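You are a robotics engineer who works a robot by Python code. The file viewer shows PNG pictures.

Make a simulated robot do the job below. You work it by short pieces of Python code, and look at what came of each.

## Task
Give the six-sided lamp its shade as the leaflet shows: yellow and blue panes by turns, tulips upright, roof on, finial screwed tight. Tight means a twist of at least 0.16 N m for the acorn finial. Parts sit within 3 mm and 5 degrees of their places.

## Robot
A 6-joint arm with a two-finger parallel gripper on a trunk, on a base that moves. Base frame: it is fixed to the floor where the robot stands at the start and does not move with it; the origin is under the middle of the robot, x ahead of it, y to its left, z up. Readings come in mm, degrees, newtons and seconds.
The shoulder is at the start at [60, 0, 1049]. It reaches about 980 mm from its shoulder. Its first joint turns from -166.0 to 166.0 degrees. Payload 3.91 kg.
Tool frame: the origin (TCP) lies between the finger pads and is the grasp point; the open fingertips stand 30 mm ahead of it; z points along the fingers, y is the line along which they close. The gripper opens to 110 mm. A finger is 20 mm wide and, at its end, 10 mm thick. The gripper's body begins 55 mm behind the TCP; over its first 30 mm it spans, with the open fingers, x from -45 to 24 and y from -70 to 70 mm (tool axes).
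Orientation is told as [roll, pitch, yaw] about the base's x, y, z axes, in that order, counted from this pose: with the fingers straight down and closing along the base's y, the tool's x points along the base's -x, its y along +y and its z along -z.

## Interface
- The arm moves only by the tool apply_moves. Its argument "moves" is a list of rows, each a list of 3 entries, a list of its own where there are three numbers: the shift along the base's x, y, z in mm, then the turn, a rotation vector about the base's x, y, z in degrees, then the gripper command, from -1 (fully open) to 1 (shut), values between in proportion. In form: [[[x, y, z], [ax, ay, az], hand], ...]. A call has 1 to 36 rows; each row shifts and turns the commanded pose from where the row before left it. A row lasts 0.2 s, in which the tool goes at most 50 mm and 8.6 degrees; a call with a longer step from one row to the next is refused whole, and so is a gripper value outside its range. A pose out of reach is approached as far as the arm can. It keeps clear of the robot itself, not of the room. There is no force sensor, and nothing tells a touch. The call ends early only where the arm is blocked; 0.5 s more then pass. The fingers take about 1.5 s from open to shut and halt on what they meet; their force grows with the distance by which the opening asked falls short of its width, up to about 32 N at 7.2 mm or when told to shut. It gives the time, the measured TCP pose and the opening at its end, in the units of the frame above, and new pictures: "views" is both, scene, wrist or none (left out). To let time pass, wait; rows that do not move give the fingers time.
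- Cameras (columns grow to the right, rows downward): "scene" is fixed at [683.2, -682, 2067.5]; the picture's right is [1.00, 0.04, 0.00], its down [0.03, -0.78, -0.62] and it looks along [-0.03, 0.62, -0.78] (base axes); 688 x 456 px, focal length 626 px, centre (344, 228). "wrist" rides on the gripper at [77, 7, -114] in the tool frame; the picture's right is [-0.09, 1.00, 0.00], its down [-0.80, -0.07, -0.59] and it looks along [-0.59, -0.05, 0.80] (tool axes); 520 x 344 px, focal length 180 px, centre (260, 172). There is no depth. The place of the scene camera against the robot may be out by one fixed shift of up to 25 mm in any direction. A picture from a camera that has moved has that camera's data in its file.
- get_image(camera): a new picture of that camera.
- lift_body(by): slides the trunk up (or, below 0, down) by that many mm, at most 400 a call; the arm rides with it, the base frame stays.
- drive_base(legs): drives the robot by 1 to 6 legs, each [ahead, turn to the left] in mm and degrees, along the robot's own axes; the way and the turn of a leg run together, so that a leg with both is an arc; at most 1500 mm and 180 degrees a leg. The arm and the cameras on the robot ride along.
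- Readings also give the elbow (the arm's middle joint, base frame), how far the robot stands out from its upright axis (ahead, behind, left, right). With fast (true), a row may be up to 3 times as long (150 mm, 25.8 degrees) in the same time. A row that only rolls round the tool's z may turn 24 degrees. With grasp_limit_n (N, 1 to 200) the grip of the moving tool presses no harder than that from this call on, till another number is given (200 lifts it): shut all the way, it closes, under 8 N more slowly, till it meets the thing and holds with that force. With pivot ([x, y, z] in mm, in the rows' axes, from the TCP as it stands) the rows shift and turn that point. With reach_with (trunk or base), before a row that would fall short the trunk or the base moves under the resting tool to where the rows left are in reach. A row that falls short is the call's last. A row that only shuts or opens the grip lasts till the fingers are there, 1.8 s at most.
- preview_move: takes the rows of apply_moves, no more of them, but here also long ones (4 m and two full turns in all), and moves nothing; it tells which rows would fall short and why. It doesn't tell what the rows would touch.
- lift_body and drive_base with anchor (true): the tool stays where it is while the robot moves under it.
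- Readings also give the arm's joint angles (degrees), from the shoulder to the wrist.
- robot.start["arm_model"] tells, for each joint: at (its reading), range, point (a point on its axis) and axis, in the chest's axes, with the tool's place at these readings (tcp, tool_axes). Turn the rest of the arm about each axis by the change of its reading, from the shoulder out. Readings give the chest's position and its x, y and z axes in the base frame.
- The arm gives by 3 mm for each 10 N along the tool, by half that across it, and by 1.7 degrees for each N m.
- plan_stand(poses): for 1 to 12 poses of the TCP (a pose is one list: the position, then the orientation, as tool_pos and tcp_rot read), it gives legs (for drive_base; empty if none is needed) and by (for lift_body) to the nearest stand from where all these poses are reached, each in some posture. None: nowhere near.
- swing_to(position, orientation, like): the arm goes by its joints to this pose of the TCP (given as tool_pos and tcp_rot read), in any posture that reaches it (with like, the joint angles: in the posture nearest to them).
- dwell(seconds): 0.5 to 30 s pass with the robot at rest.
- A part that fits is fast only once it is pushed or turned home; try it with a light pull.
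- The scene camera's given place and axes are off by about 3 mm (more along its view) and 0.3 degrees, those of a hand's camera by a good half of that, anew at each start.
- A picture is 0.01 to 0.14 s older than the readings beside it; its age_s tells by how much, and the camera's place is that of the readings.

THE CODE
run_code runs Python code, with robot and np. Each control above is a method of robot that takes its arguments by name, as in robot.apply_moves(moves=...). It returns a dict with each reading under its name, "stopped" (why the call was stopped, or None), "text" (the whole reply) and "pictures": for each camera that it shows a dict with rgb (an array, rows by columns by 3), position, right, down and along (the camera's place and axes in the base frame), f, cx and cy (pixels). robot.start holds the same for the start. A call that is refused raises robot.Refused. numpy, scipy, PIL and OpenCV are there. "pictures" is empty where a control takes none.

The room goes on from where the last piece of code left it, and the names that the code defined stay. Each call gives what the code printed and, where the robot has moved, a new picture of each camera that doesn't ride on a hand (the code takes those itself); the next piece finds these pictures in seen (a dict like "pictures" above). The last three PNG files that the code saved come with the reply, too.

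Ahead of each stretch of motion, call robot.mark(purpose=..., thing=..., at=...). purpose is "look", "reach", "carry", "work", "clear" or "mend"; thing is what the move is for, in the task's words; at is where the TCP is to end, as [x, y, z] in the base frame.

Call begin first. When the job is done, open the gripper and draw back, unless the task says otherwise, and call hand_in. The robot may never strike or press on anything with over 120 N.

Request:
begin()

```text
The code runs in /workdir/runs/start0.
time_s: 0.0
tool_pos: [427.5, -239.8, 1128.8]
tcp_rot: [0.0, 0.0, 0.0]
gripper_width: 109.9
joint angles: [33.1, 6.5, 0.0, 106.1, 0.0, 67.3, -33.1]
elbow: [130.6, -44.1, 1442.7]
trunk travel left (down, up): [-474.0, 136.0]
robot x, y, heading: [-0.4, 4.0, 0.0]
stands out: [482.0, 260.0, 263.0, 310.0]
chest position: [0.5, -0.4, 1049.6]
chest axes: [[1.0, 0.0, -0.0001], [0.0, 1.0, 0.0], [0.0001, 0.0, 1.0]]
at 0 s; pictures: scene
```

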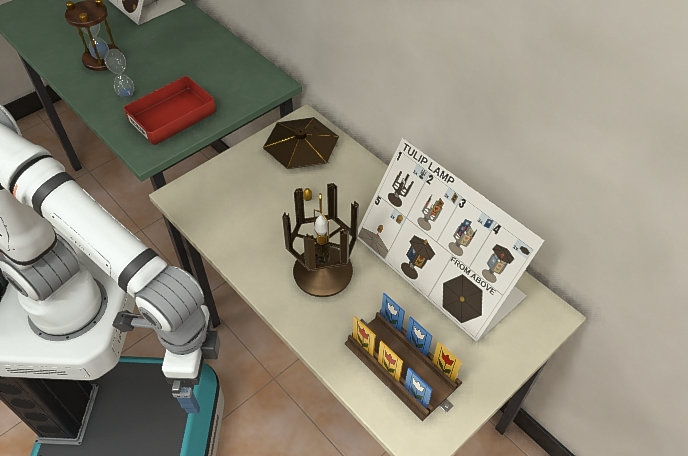

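```python
from PIL import Image
import cv2, json
print({k:v for k,v in robot.start.items() if k not in('pictures',)})
r=robot.get_image(camera='scene'); p=r['pictures']['scene']
print({k:v for k,v in p.items() if k!='rgb'})
def crop(rgb,x0,y0,x1,y1,s,name):
    Image.fromarray(rgb).crop((x0,y0,x1,y1)).resize((int((x1-x0)*s),int((y1-y0)*s)),Image.BICUBIC).save(name)
S0=p
crop(p['rgb'],350,130,560,350,5,'a.png')
crop(p['rgb'],250,100,400,310,5,'b.png')
r=robot.get_image(camera='wrist'); p=r['pictures']['wrist']
print({k:v for k,v in p.items() if k!='rgb'})
crop(p['rgb'],0,0,520,344,2,'c.png')
```

```text
{'stopped': None, 'text': 'time_s: 0.0\ntool_pos: [427.5, -239.8, 1128.8]\ntcp_rot: [0.0, 0.0, 0.0]\ngripper_width: 109.9\njoint angles: [33.1, 6.5, 0.0, 106.1, 0.0, 67.3, -33.1]\nelbow: [130.6, -44.1, 1442.7]\ntrunk travel left (down, up): [-474.0, 136.0]\nrobot x, y, heading: [-0.4, 4.0, 0.0]\nstands out: [482.0, 260.0, 263.0, 310.0]\nchest position: [0.5, -0.4, 1049.6]\nchest axes: [[1.0, 0.0, -0.0001], [0.0, 1.0, 0.0], [0.0001, 0.0, 1.0]]', 'time_s': 0.0, 'tool_pos': [427.5, -239.8, 1128.8], 'tcp_rot': [0.0, 0.0, 0.0], 'gripper_width': 109.9, 'joint angles': [33.1, 6.5, 0.0, 106.1, 0.0, 67.3, -33.1], 'elbow': [130.6, -44.1, 1442.7], 'trunk travel left (down, up)': [-474.0, 136.0], 'robot x, y, heading': [-0.4, 4.0, 0.0], 'stands out': [482.0, 260.0, 263.0, 310.0], 'chest position': [0.5, -0.4, 1049.6], 'chest axes': [[1.0, 0.0, -0.0001], [0.0, 1.0, 0.0], [0.0001, 0.0, 1.0]], 'arm_model': {'at': [33.13, 6.53, 0.0, 106.12, -0.01, 67.35, -33.13], 'range': [[-164.0, 164.0], [-84.0, 118.0], [0.0, 0.0], [2.0, 147.0], [-164.0, 164.0], [-115.0, 115.0], [-172.0, 172.0]], 'point': [[59.9, 0.0, -159.8], [59.9, 0.0, 0.2], [71.4, -7.5, 119.4], [129.5, -45.4, 393.3], [233.1, -113.1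, 382.6], [427.6, -240.0, 285.7], [427.6, -240.0, 215.7]], 'axis': [[0.0001, 0.0, -1.0], [0.5466, 0.8374, 0.0], [0.0, 0.0, 0.0], [0.5466, 0.8374, 0.0], [0.7728, -0.5044, -0.3851], [0.5466, 0.8374, -0.0001], [0.0, -0.0001, -1.0]], 'slides': [False, False, False, False, False, False, False], 'tcp': [427.6, -240.0, 80.7], 'tool_axes': [[-1.0, 0.0, 0.0], [0.0, 1.0, -0.0001], [0.0, -0.0001, -1.0]]}}
{'position': array([ 683.2, -682. , 2067.5]), 'right': array([0.9991, 0.0433, 0.    ]), 'down': array([ 0.034 , -0.7841, -0.6197]), 'along': array([-0.0268,  0.6191, -0.7849]), 'f': 626.4, 'cx': 344.0, 'cy': 228.0, 'age_s': 0.065}
{'position': array([ 351.7, -233.9, 1243.4]), 'right': array([ 8.92e-02,  9.96e-01, -2.00e-04]), 'down': array([ 0.8011, -0.0717,  0.5943]), 'along': array([ 0.5919, -0.0532, -0.8043]), 'f': 180.0, 'cx': 260.0, 'cy': 172.0, 'age_s': 0.026}
at 0 s; pictures: a.png, b.png, c.png
```

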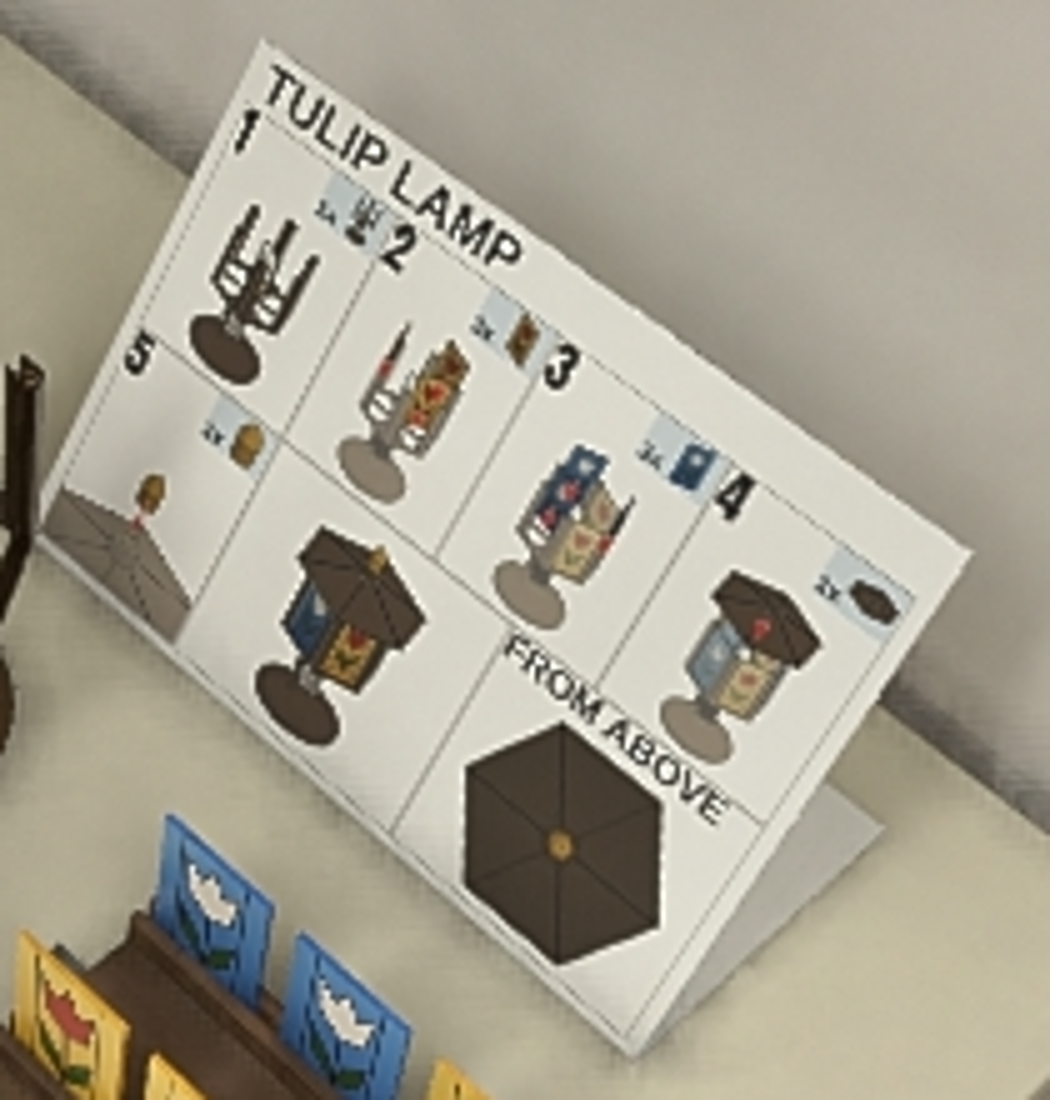

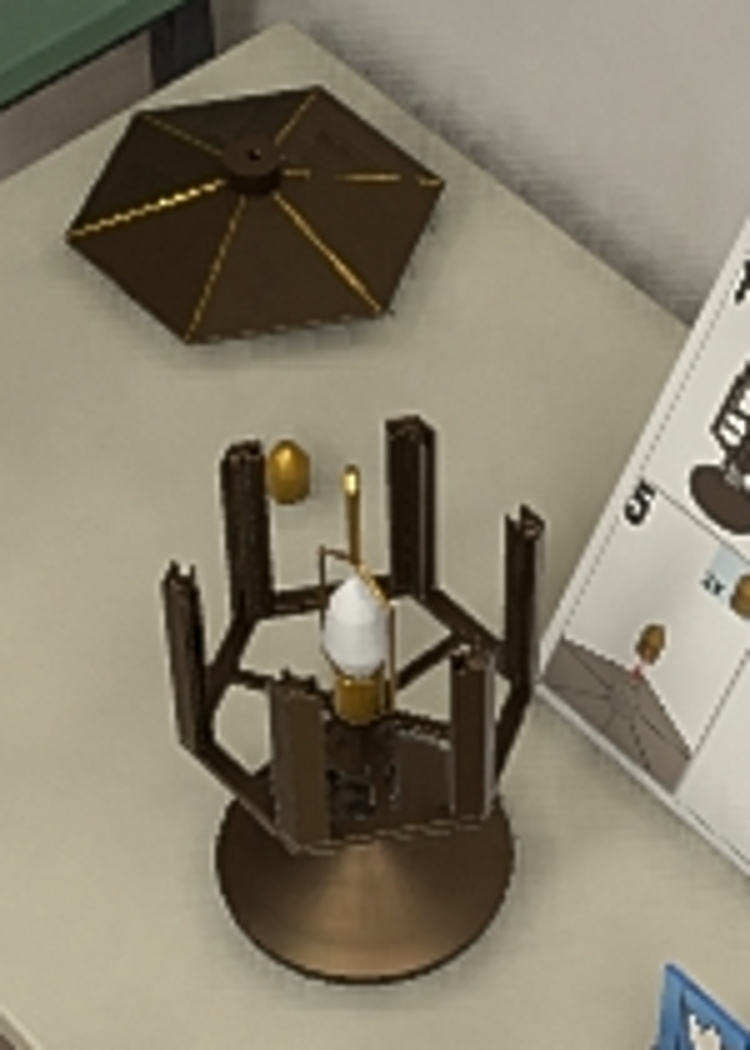

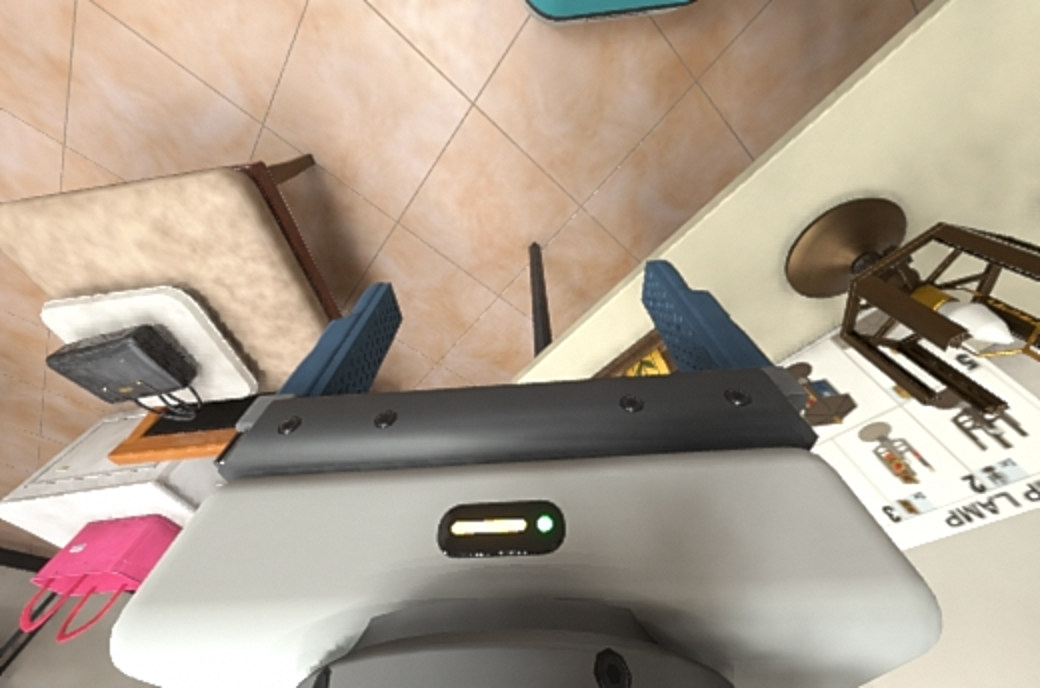

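```python
def avg(cam,n=6):
    ps=[robot.get_image(camera=cam)['pictures'][cam] for i in range(n)]
    p=dict(ps[0]); p['rgb']=np.mean([q['rgb'].astype(float) for q in ps],0).round().astype(np.uint8)
    return p
S0=avg('scene',8); W0=avg('wrist',6)
def crop(rgb,x0,y0,x1,y1,s,name,gam=1.0,grid=0):
    a=(255*(rgb/255.)**gam).astype(np.uint8)
    im=Image.fromarray(a).crop((x0,y0,x1,y1)).resize((int((x1-x0)*s),int((y1-y0)*s)),Image.BICUBIC)
    if grid:
        from PIL import ImageDraw
        d=ImageDraw.Draw(im)
        for x in range((x0//grid+1)*grid,x1,grid):
            d.line([((x-x0+.5)*s,0),((x-x0+.5)*s,8)],fill=(255,0,0)); d.text(((x-x0+.5)*s+2,8),str(x),fill=(255,0,0))
        for y in range((y0//grid+1)*grid,y1,grid):
            d.line([(0,(y-y0+.5)*s),(8,(y-y0+.5)*s)],fill=(255,0,0)); d.text((10,(y-y0+.5)*s-4),str(y),fill=(255,0,0))
    im.save(name); return im
crop(S0['rgb'],335,280,475,430,7,'a.png',0.8,10)
crop(S0['rgb'],270,170,370,305,8,'b.png',0.6,10)
crop(W0['rgb'],370,80,520,280,6,'c.png',0.7,10)
```

```text
at 0 s; pictures: a.png, b.png, c.png
```

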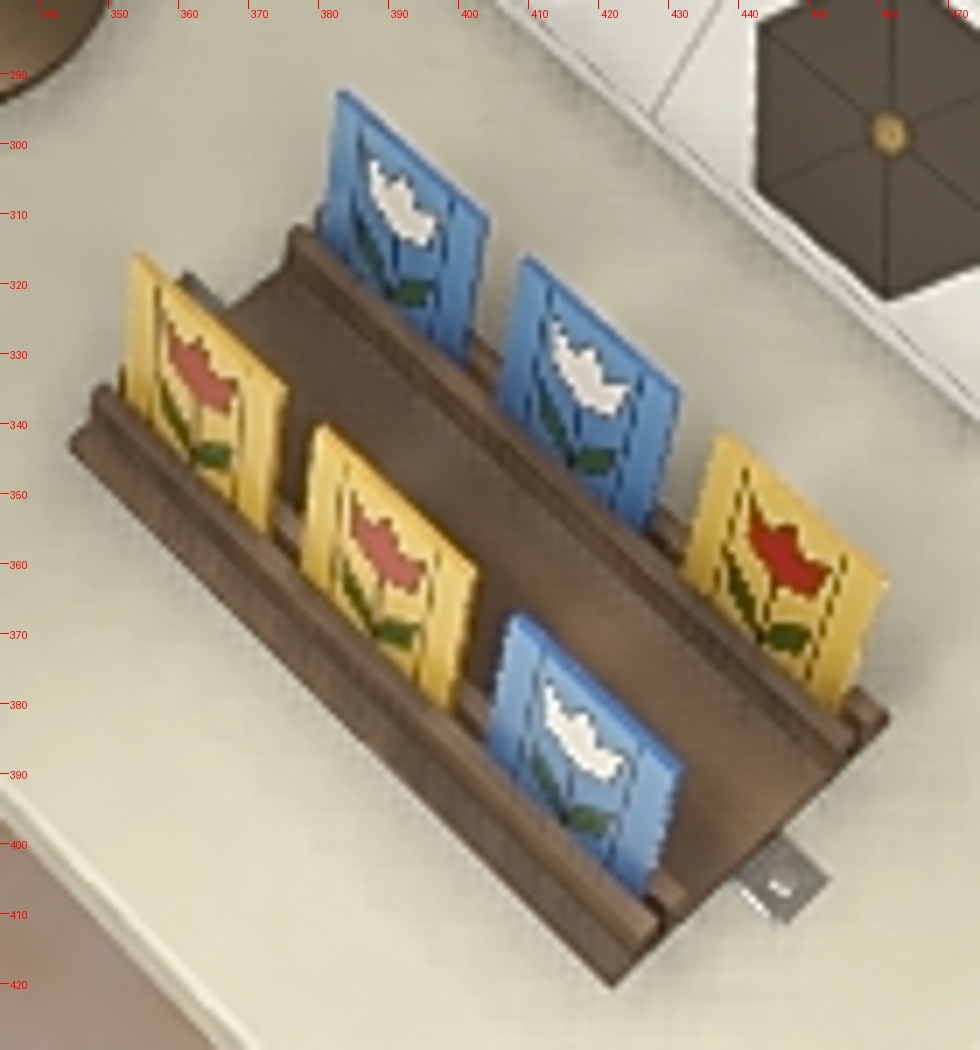

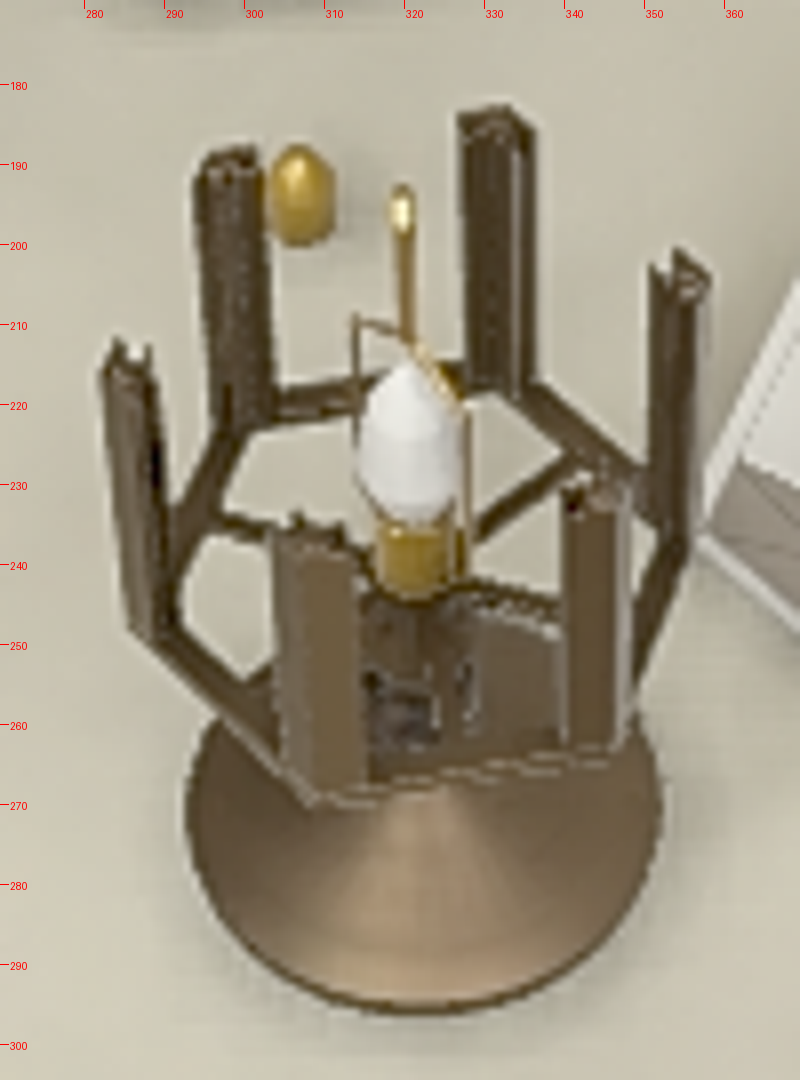

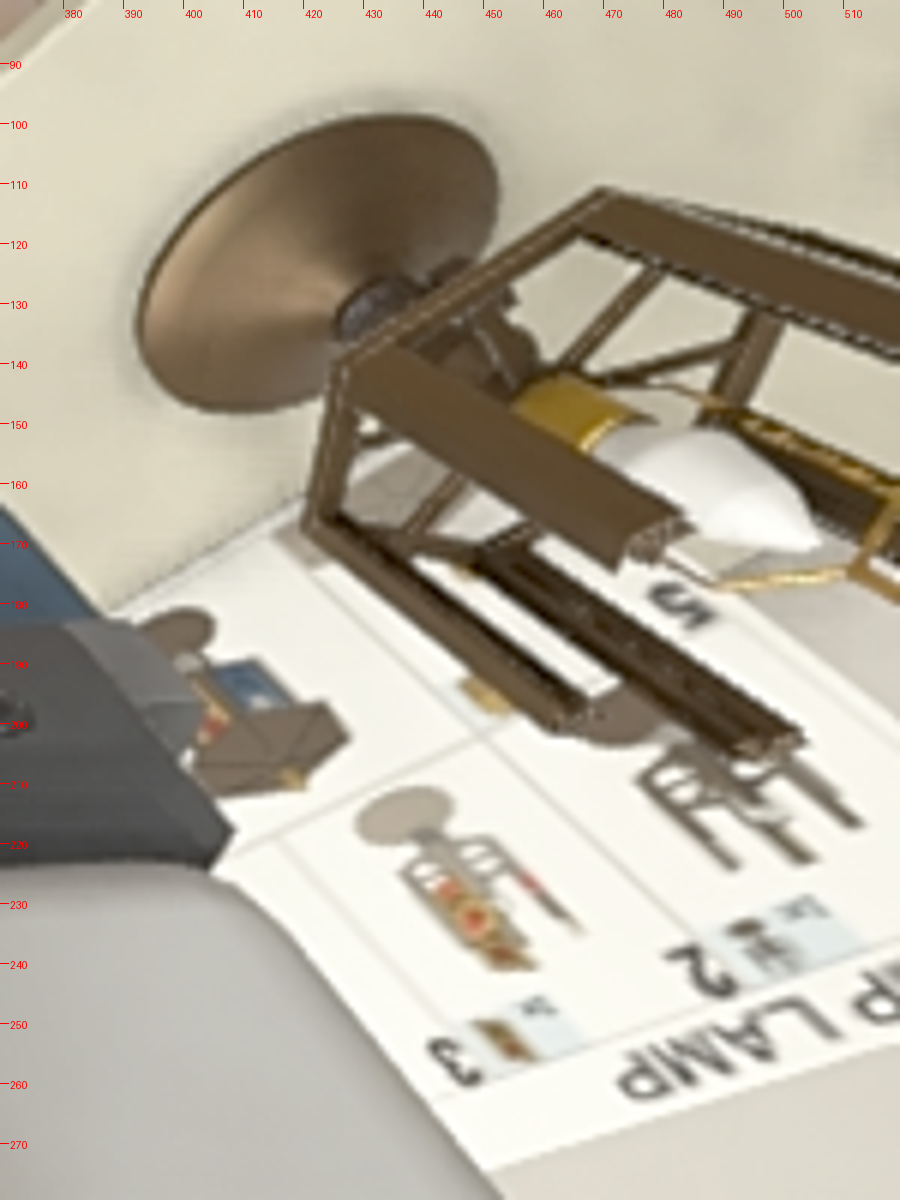

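```python
def ray(p,u,v):
    d=p['along']+p['right']*(u-p['cx'])/p['f']+p['down']*(v-p['cy'])/p['f']
    return np.array(p['position'],float), d/np.linalg.norm(d)
def proj(p,X):
    d=np.asarray(X,float)-p['position']; z=d@p['along']
    return np.stack([p['cx']+p['f']*(d@p['right'])/z, p['cy']+p['f']*(d@p['down'])/z],-1)
def atz(p,u,v,z):
    o,d=ray(p,u,v); return o+d*(z-o[2])/d[2]
def tri(obs):
    A=np.zeros((3,3));b=np.zeros(3)
    for p,u,v in obs:
        o,d=ray(p,u,v); M=np.eye(3)-np.outer(d,d); A+=M;b+=M@o
    X=np.linalg.solve(A,b)
    return X,[np.round(proj(p,X)-[u,v],1) for p,u,v in obs]
np.set_printoptions(precision=1,suppress=True,linewidth=150)
print('F top',tri([(S0,308,236.5),(W0,478,168)]))
print('E top',tri([(S0,343.5,231),(W0,464,198)]))
print('D top',tri([(S0,354,204),(W0,498,203)]))
print('F bot',tri([(S0,309,269.5),(W0,425.5,140.5)]))
print('A bot',tri([(S0,286,248),(W0,470,110.5)]))
print('E bot',tri([(S0,346,263),(W0,420,166)]))
print('bulb',tri([(S0,320.5,214.5),(W0,506,170)]))
print('base',tri([(S0,322.5,271),(W0,422,123.5)]))
crop(S0['rgb'],140,290,240,430,7,'a.png',0.8,10)
print(proj(S0,[427.5,-239.8-55,1128.8-30]),proj(S0,[427.5,-239.8+55,1128.8-30]))
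crop(S0['rgb'],355,135,555,345,6,'b.png',1,0)
```

```text
F top (array([570.8, 143.3, 980.8]), [array([0.9, 1.8]), array([ 3.8, -0.3])])
E top (array([647.3, 161.1, 981.5]), [array([0.8, 1.9]), array([3.3, 0.1])])
D top (array([668.2, 239.6, 982. ]), [array([1. , 1.8]), array([3.6, 0. ])])
F bot (array([568.9, 128.5, 873.9]), [array([0.6, 2.1]), array([ 2.9, -0.2])])
A bot (array([508.8, 194.6, 866.6]), [array([0.7, 1.4]), array([ 2.6, -0.6])])
E bot (array([652.6, 161. , 859.3]), [array([0.5, 1.9]), array([2.3, 0. ])])
bulb (array([592.6, 219.4, 966.1]), [array([0.9, 1.5]), array([ 3.3, -0.3])])
base (array([589.8, 219.6, 739.8]), [array([0.3, 1. ]), array([ 1.2, -0.2])])
[195.5 407.2] [207.7 345.6]
at 0 s; pictures: a.png, b.png
```

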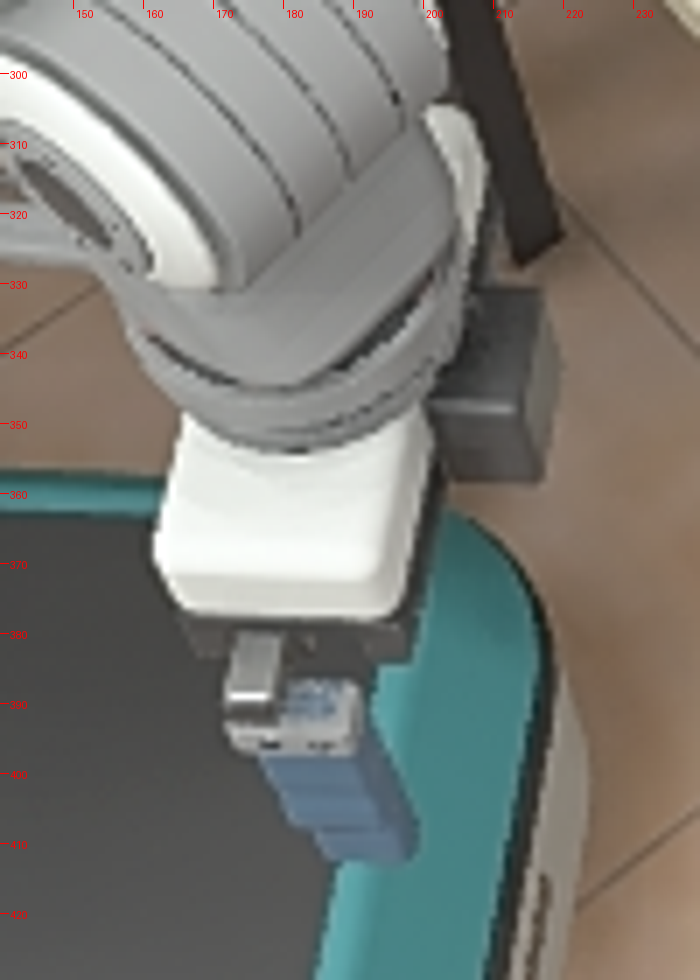

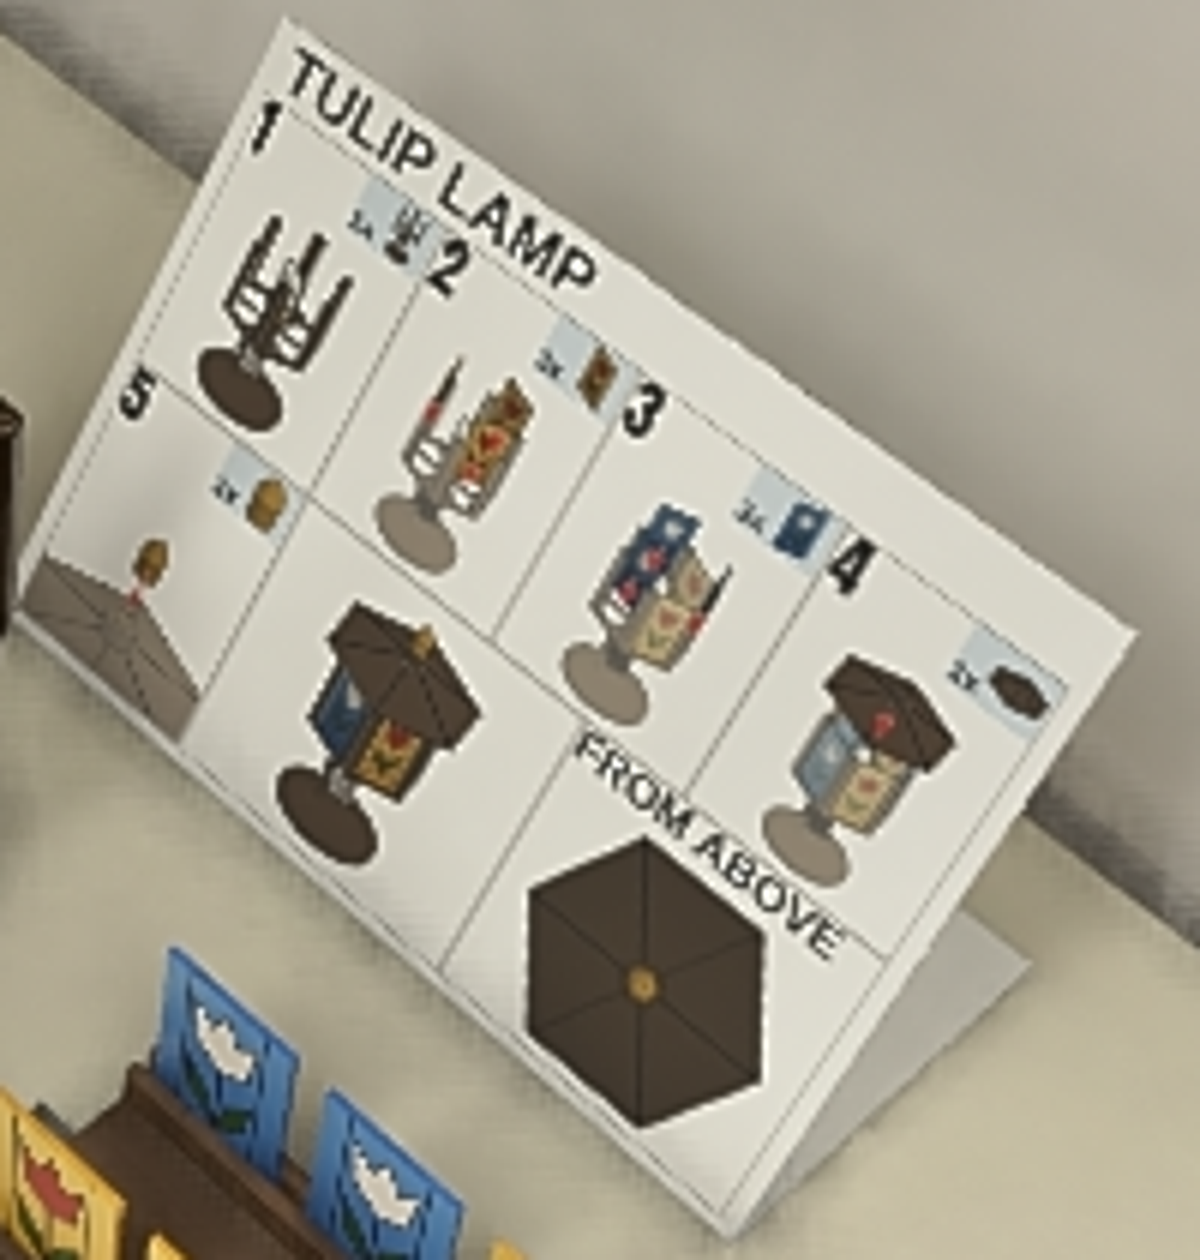

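```python
for n,(u,v) in dict(tc1=(150,196),tc2=(307,104),tc3=(585,318),te=(395,455),rack1=(344.5,343),rack2=(422,420.5),rack3=(461.5,383),leafL=(357,237),leafR=(477,341),fin=(306.5,198),
  r1=(263.5,147.5),r2=(277.5,122.5),r3=(314,117),r4=(338.5,136.5),r5=(326.5,162.5),r6=(288,168)).items(): print(n,atz(S0,u,v,745))
for n,(u,v) in dict(A=(285,215),B=(298,190),C=(331,185),D=(354,204),E=(343.5,231),F=(308,236.5)).items(): print(n,atz(S0,u,v,980))
tops=dict(Y1=((354,315.7),(375.5,335)),Y2=((380.5,340),(402.7,361)),B3=((408.5,367.3),(432,389)),B1=((383.3,292.5),(404.5,310.5)),B2=((409.7,316),(431.7,335.5)),Y3=((438,341),(461.5,362.5)))
for z in (830,850,870):
  for n,(a,b) in tops.items():
    A=atz(S0,*a,z);B=atz(S0,*b,z);print(z,n,(A+B)/2,np.linalg.norm(A-B).round(1),np.degrees(np.arctan2(*(B-A)[1::-1])).round(1))
crop(S0['rgb'],255,105,350,205,9,'a.png',0.6,10)
```

```text
tc1 [ 89.8 451.8 745. ]
tc2 [498.4 859.2 745. ]
tc3 [1231.7  109.6  745. ]
te [ 770.8 -238.6  745. ]
rack1 [654.1  17.3 745. ]
rack2 [ 829.7 -162.   745. ]
rack3 [921.4 -71.4 745. ]
leafL [673.9 332.2 745. ]
leafR [965.6  36.  745. ]
fin [528.7 463.4 745. ]
r1 [384.  657.5 745. ]
r2 [413.9 768.8 745. ]
r3 [525.2 799.  745. ]
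r4 [606.  714.5 745. ]
r5 [576.2 603.4 745. ]
r6 [465.6 576.3 745. ]
A [511.9 207.2 980. ]
B [534.4 283.5 980. ]
C [610.1 302.5 980. ]
D [665.8 246.4 980. ]
E [645.3 167.3 980. ]
F [568.4 148.7 980. ]
830 Y1 [699.2  18.6 830. ] 68.1 -43.7
830 Y2 [759.1 -41.1 830. ] 68.4 -45.2
830 B3 [ 819.4 -103.2  830. ] 67.4 -44.4
830 B1 [764.9  83.8 830. ] 67.1 -43.7
830 B2 [824.5  23.  830. ] 67.3 -44.9
830 Y3 [885.6 -38.6 830. ] 69.0 -45.9
850 Y1 [698.9   7.2 850. ] 67.0 -43.7
850 Y2 [757.9 -51.5 850. ] 67.3 -45.2
850 B3 [ 817.2 -112.5  850. ] 66.3 -44.4
850 B1 [763.6  71.4 850. ] 66.0 -43.7
850 B2 [822.2  11.6 850. ] 66.2 -44.9
850 Y3 [882.3 -49.  850. ] 67.9 -45.9
870 Y1 [698.7  -4.1 870. ] 65.9 -43.7
870 Y2 [756.6 -61.8 870. ] 66.2 -45.2
870 B3 [ 815.  -121.9  870. ] 65.2 -44.4
870 B1 [762.2  59.  870. ] 64.9 -43.7
870 B2 [819.9   0.2 870. ] 65.1 -44.9
870 Y3 [879.  -59.4 870. ] 66.8 -45.9
at 0 s; pictures: a.png
```

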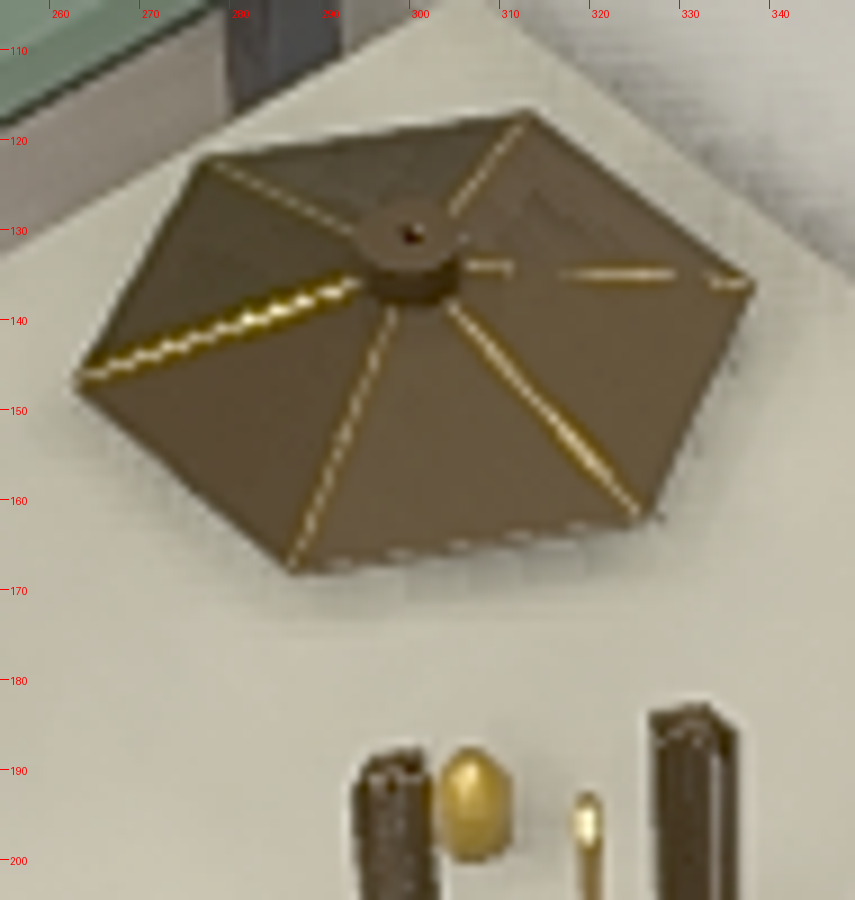

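```python
from scipy.spatial.transform import Rotation as Rot
from PIL import ImageDraw
R0=np.array([[-1,0,0],[0,1,0],[0,0,-1.]])
def Rtool(rpy): return Rot.from_euler('xyz',rpy,degrees=True).as_matrix()@R0
def overlay(p,box,s,name,segs=[],pts=[],gam=0.8,grid=10):
    x0,y0,x1,y1=box
    im=crop(p['rgb'],x0,y0,x1,y1,s,name,gam,grid); d=ImageDraw.Draw(im)
    T=lambda X:tuple((proj(p,X)-[x0,y0]+.5)*s)
    for sg in segs:
        d.line([T(sg[0]),T(sg[1])],fill=sg[2] if len(sg)>2 else (0,255,0))
    for X in pts:
        u,v=T(X); d.ellipse([u-2,v-2,u+2,v+2],fill=(255,0,255))
    im.save(name); return im
def boxsegs(lo,hi,f=lambda x:x):
    out=[]
    for i in range(3):
        for a in (0,1):
            for b in (0,1):
                P=[0,0,0];Q=[0,0,0];j,k=[m for m in range(3) if m!=i]
                P[i]=lo[i];Q[i]=hi[i];P[j]=Q[j]=(lo,hi)[a][j];P[k]=Q[k]=(lo,hi)[b][k]
                out.append((f(np.array(P,float)),f(np.array(Q,float))))
    return out
t0=np.array(robot.start['tool_pos']); f0=lambda x:t0+R0@x
segs=boxsegs([-45,-70,-85],[24,70,-55],f0)+boxsegs([-10,55,0],[10,65,30],f0)+boxsegs([-10,-65,0],[10,-55,30],f0)
overlay(S0,(90,260,240,430),6,'a.png',segs,[W0['position']])
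overlay(W0,(0,90,520,344),2.5,'b.png',segs,grid=20)
for z in (1000,1020,1040,1060): print(z,proj(S0,[589,226,z]))
for z in (200,300): print(atz(S0,218,380,z),atz(S0,205,450,z),atz(S0,150,358,z))
print('chest',atz(S0,128,300,850),atz(S0,120,350,850),atz(S0,100,372,850))
print('leg',atz(S0,216,326,0))
poses=[[882,-49,860,0,0,-45],[699,10,860,0,0,-45],[495,688,780,0,0,45],[589,226,1120,0,0,0],[540,177,1100,0,0,-45]]
print(robot.plan_stand(poses=poses)['text'])
```

```text
1000 [319.5 204. ]
1020 [319.2 198.2]
1040 [319.  192.2]
1060 [318.7 186. ]
[244.9 156.9 200. ] [243.6 -65.5 200. ] [ 10.3 223.6 200. ]
[268.4 112.  300. ] [267.2 -98.5 300. ] [ 46.3 175.1 300. ]
chest [160.7  49.  850. ] [175.7 -75.8 850. ] [ 147.3 -128.   850. ]
leg [154.2 461.1   0. ]
legs: [[0.0, 33.7], [270.4, 0.0], [0.0, -33.7]]
by: 0.0
at 0 s; pictures: scene, a.png, b.png
```

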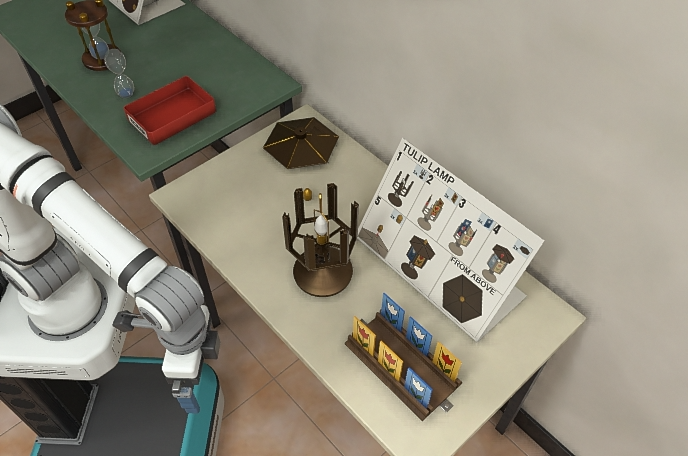

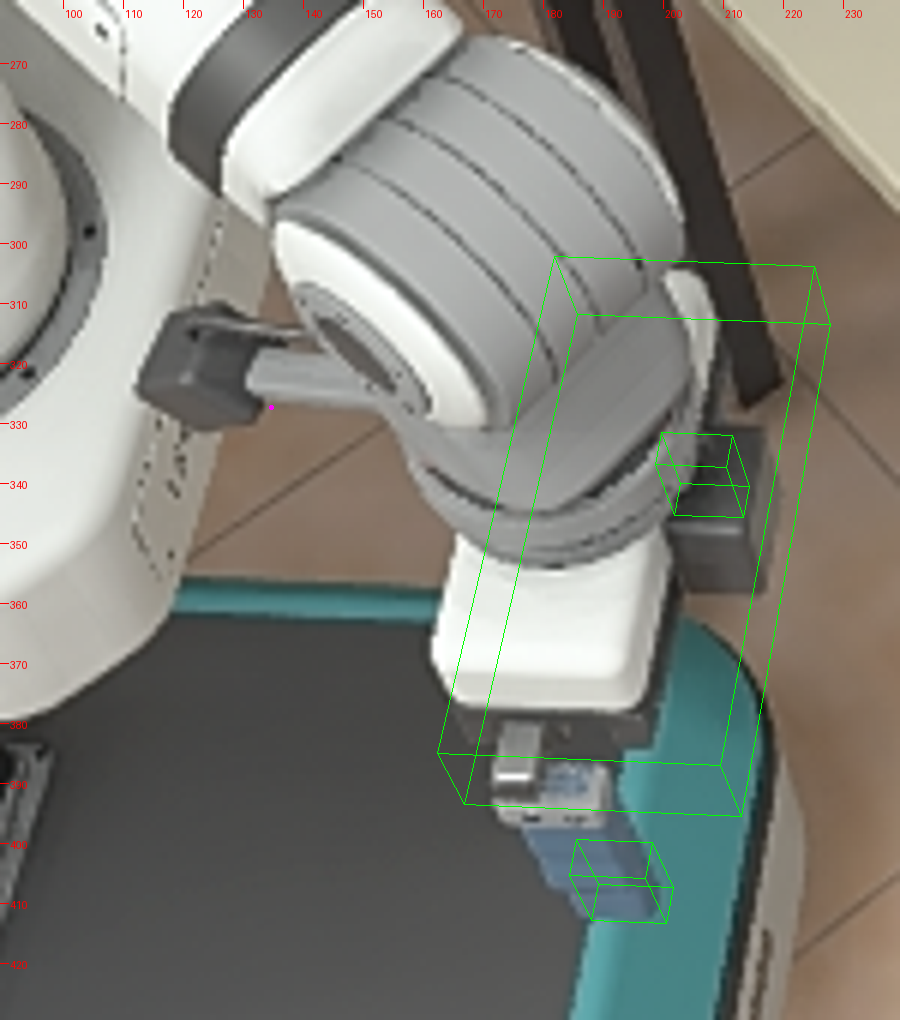

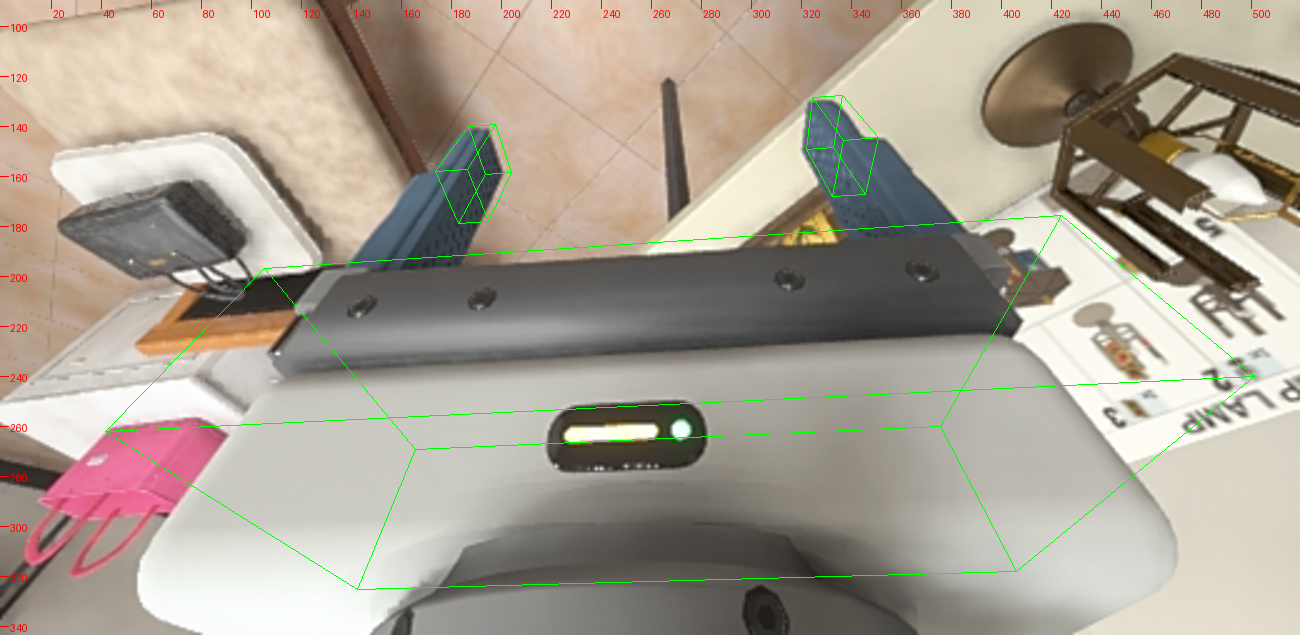

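```python
robot.mark(purpose='reach',thing='yellow pane',at=[666,104,1129])
r=robot.drive_base(legs=[[185,34]])
print(r['text'])
W1=avg('wrist',6); print({k:v for k,v in W1.items() if k!='rgb'})
crop(W1['rgb'],0,0,520,344,2.5,'a.png',0.8,20)
```

```text
time_s: 2.6
tool_pos: [677.2, 82.0, 1128.9]
tcp_rot: [-0.1, 0.0, 34.2]
gripper_width: 109.9
joint angles: [33.0, 6.5, 0.0, 106.1, 0.0, 67.4, -33.0]
elbow: [324.0, 72.6, 1442.8]
trunk travel left (down, up): [-474.0, 136.0]
robot x, y, heading: [189.3, 43.5, 34.2]
stands out: [482.0, 260.0, 263.0, 309.0]
chest position: [190.6, 40.9, 1047.8]
chest axes: [[0.8284, 0.5602, -0.0003], [-0.5602, 0.8284, 0.0001], [0.0002, 0.0001, 1.0]]
{'position': array([ 611.9,   44.2, 1243. ]), 'right': array([-0.5,  0.9, -0. ]), 'down': array([0.7, 0.4, 0.6]), 'along': array([ 0.5,  0.3, -0.8]), 'f': 180.0, 'cx': 260.0, 'cy': 172.0, 'age_s': 0.052}
at 3 s; pictures: scene, a.png
```

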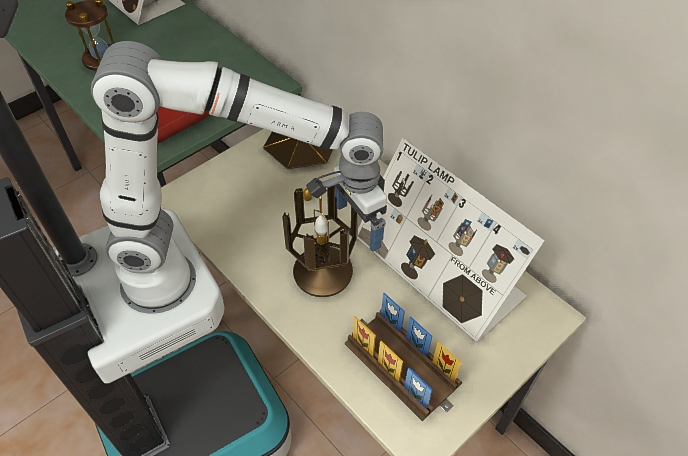

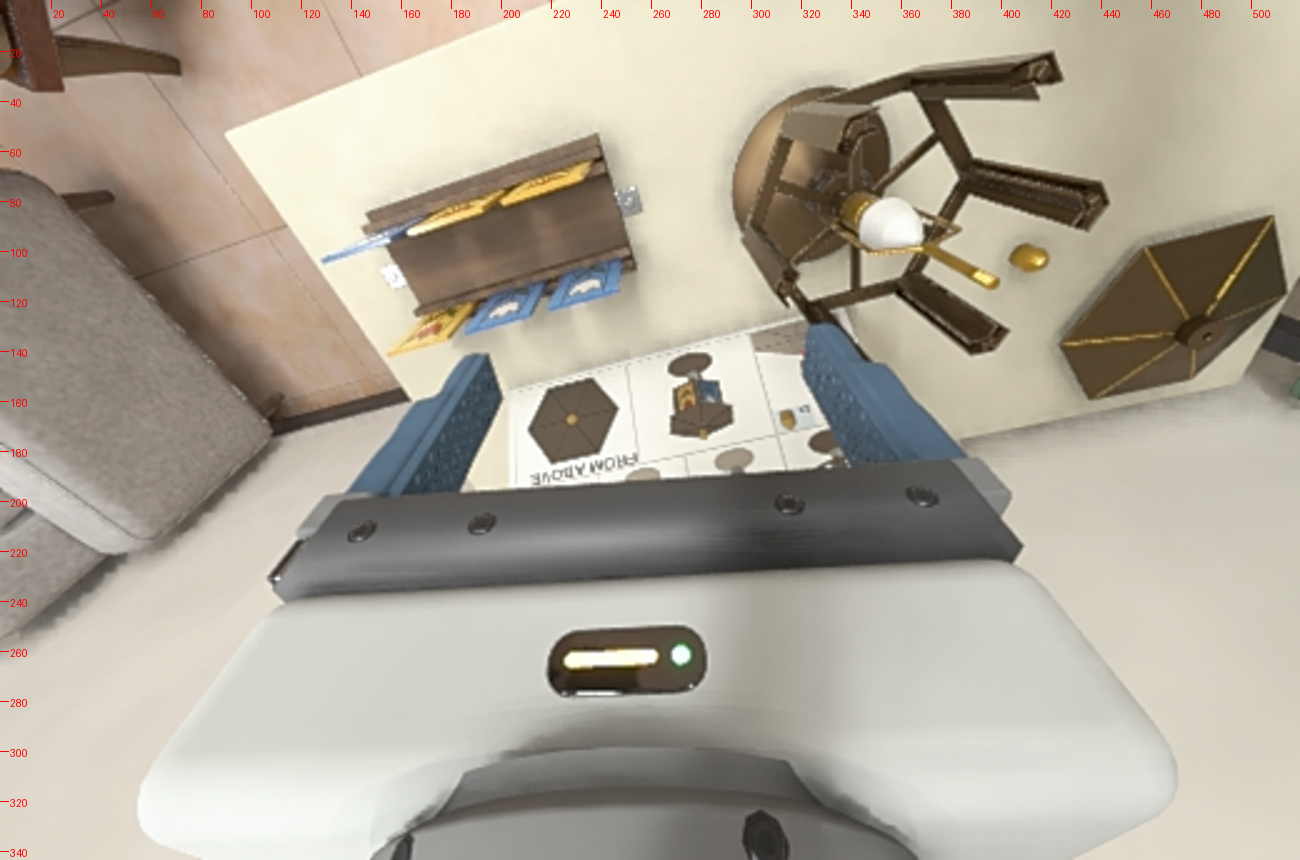

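```python
S1=avg('scene',6)
np.set_printoptions(precision=2,suppress=True,linewidth=150)
crop(W1['rgb'],285,10,455,155,8,'a.png',0.6,10)
crop(W1['rgb'],120,45,265,150,9,'b.png',1.0,10)
crop(S1['rgb'],290,140,410,270,8,'c.png',0.8,10)
```

```text
at 3 s; pictures: a.png, b.png, c.png
```

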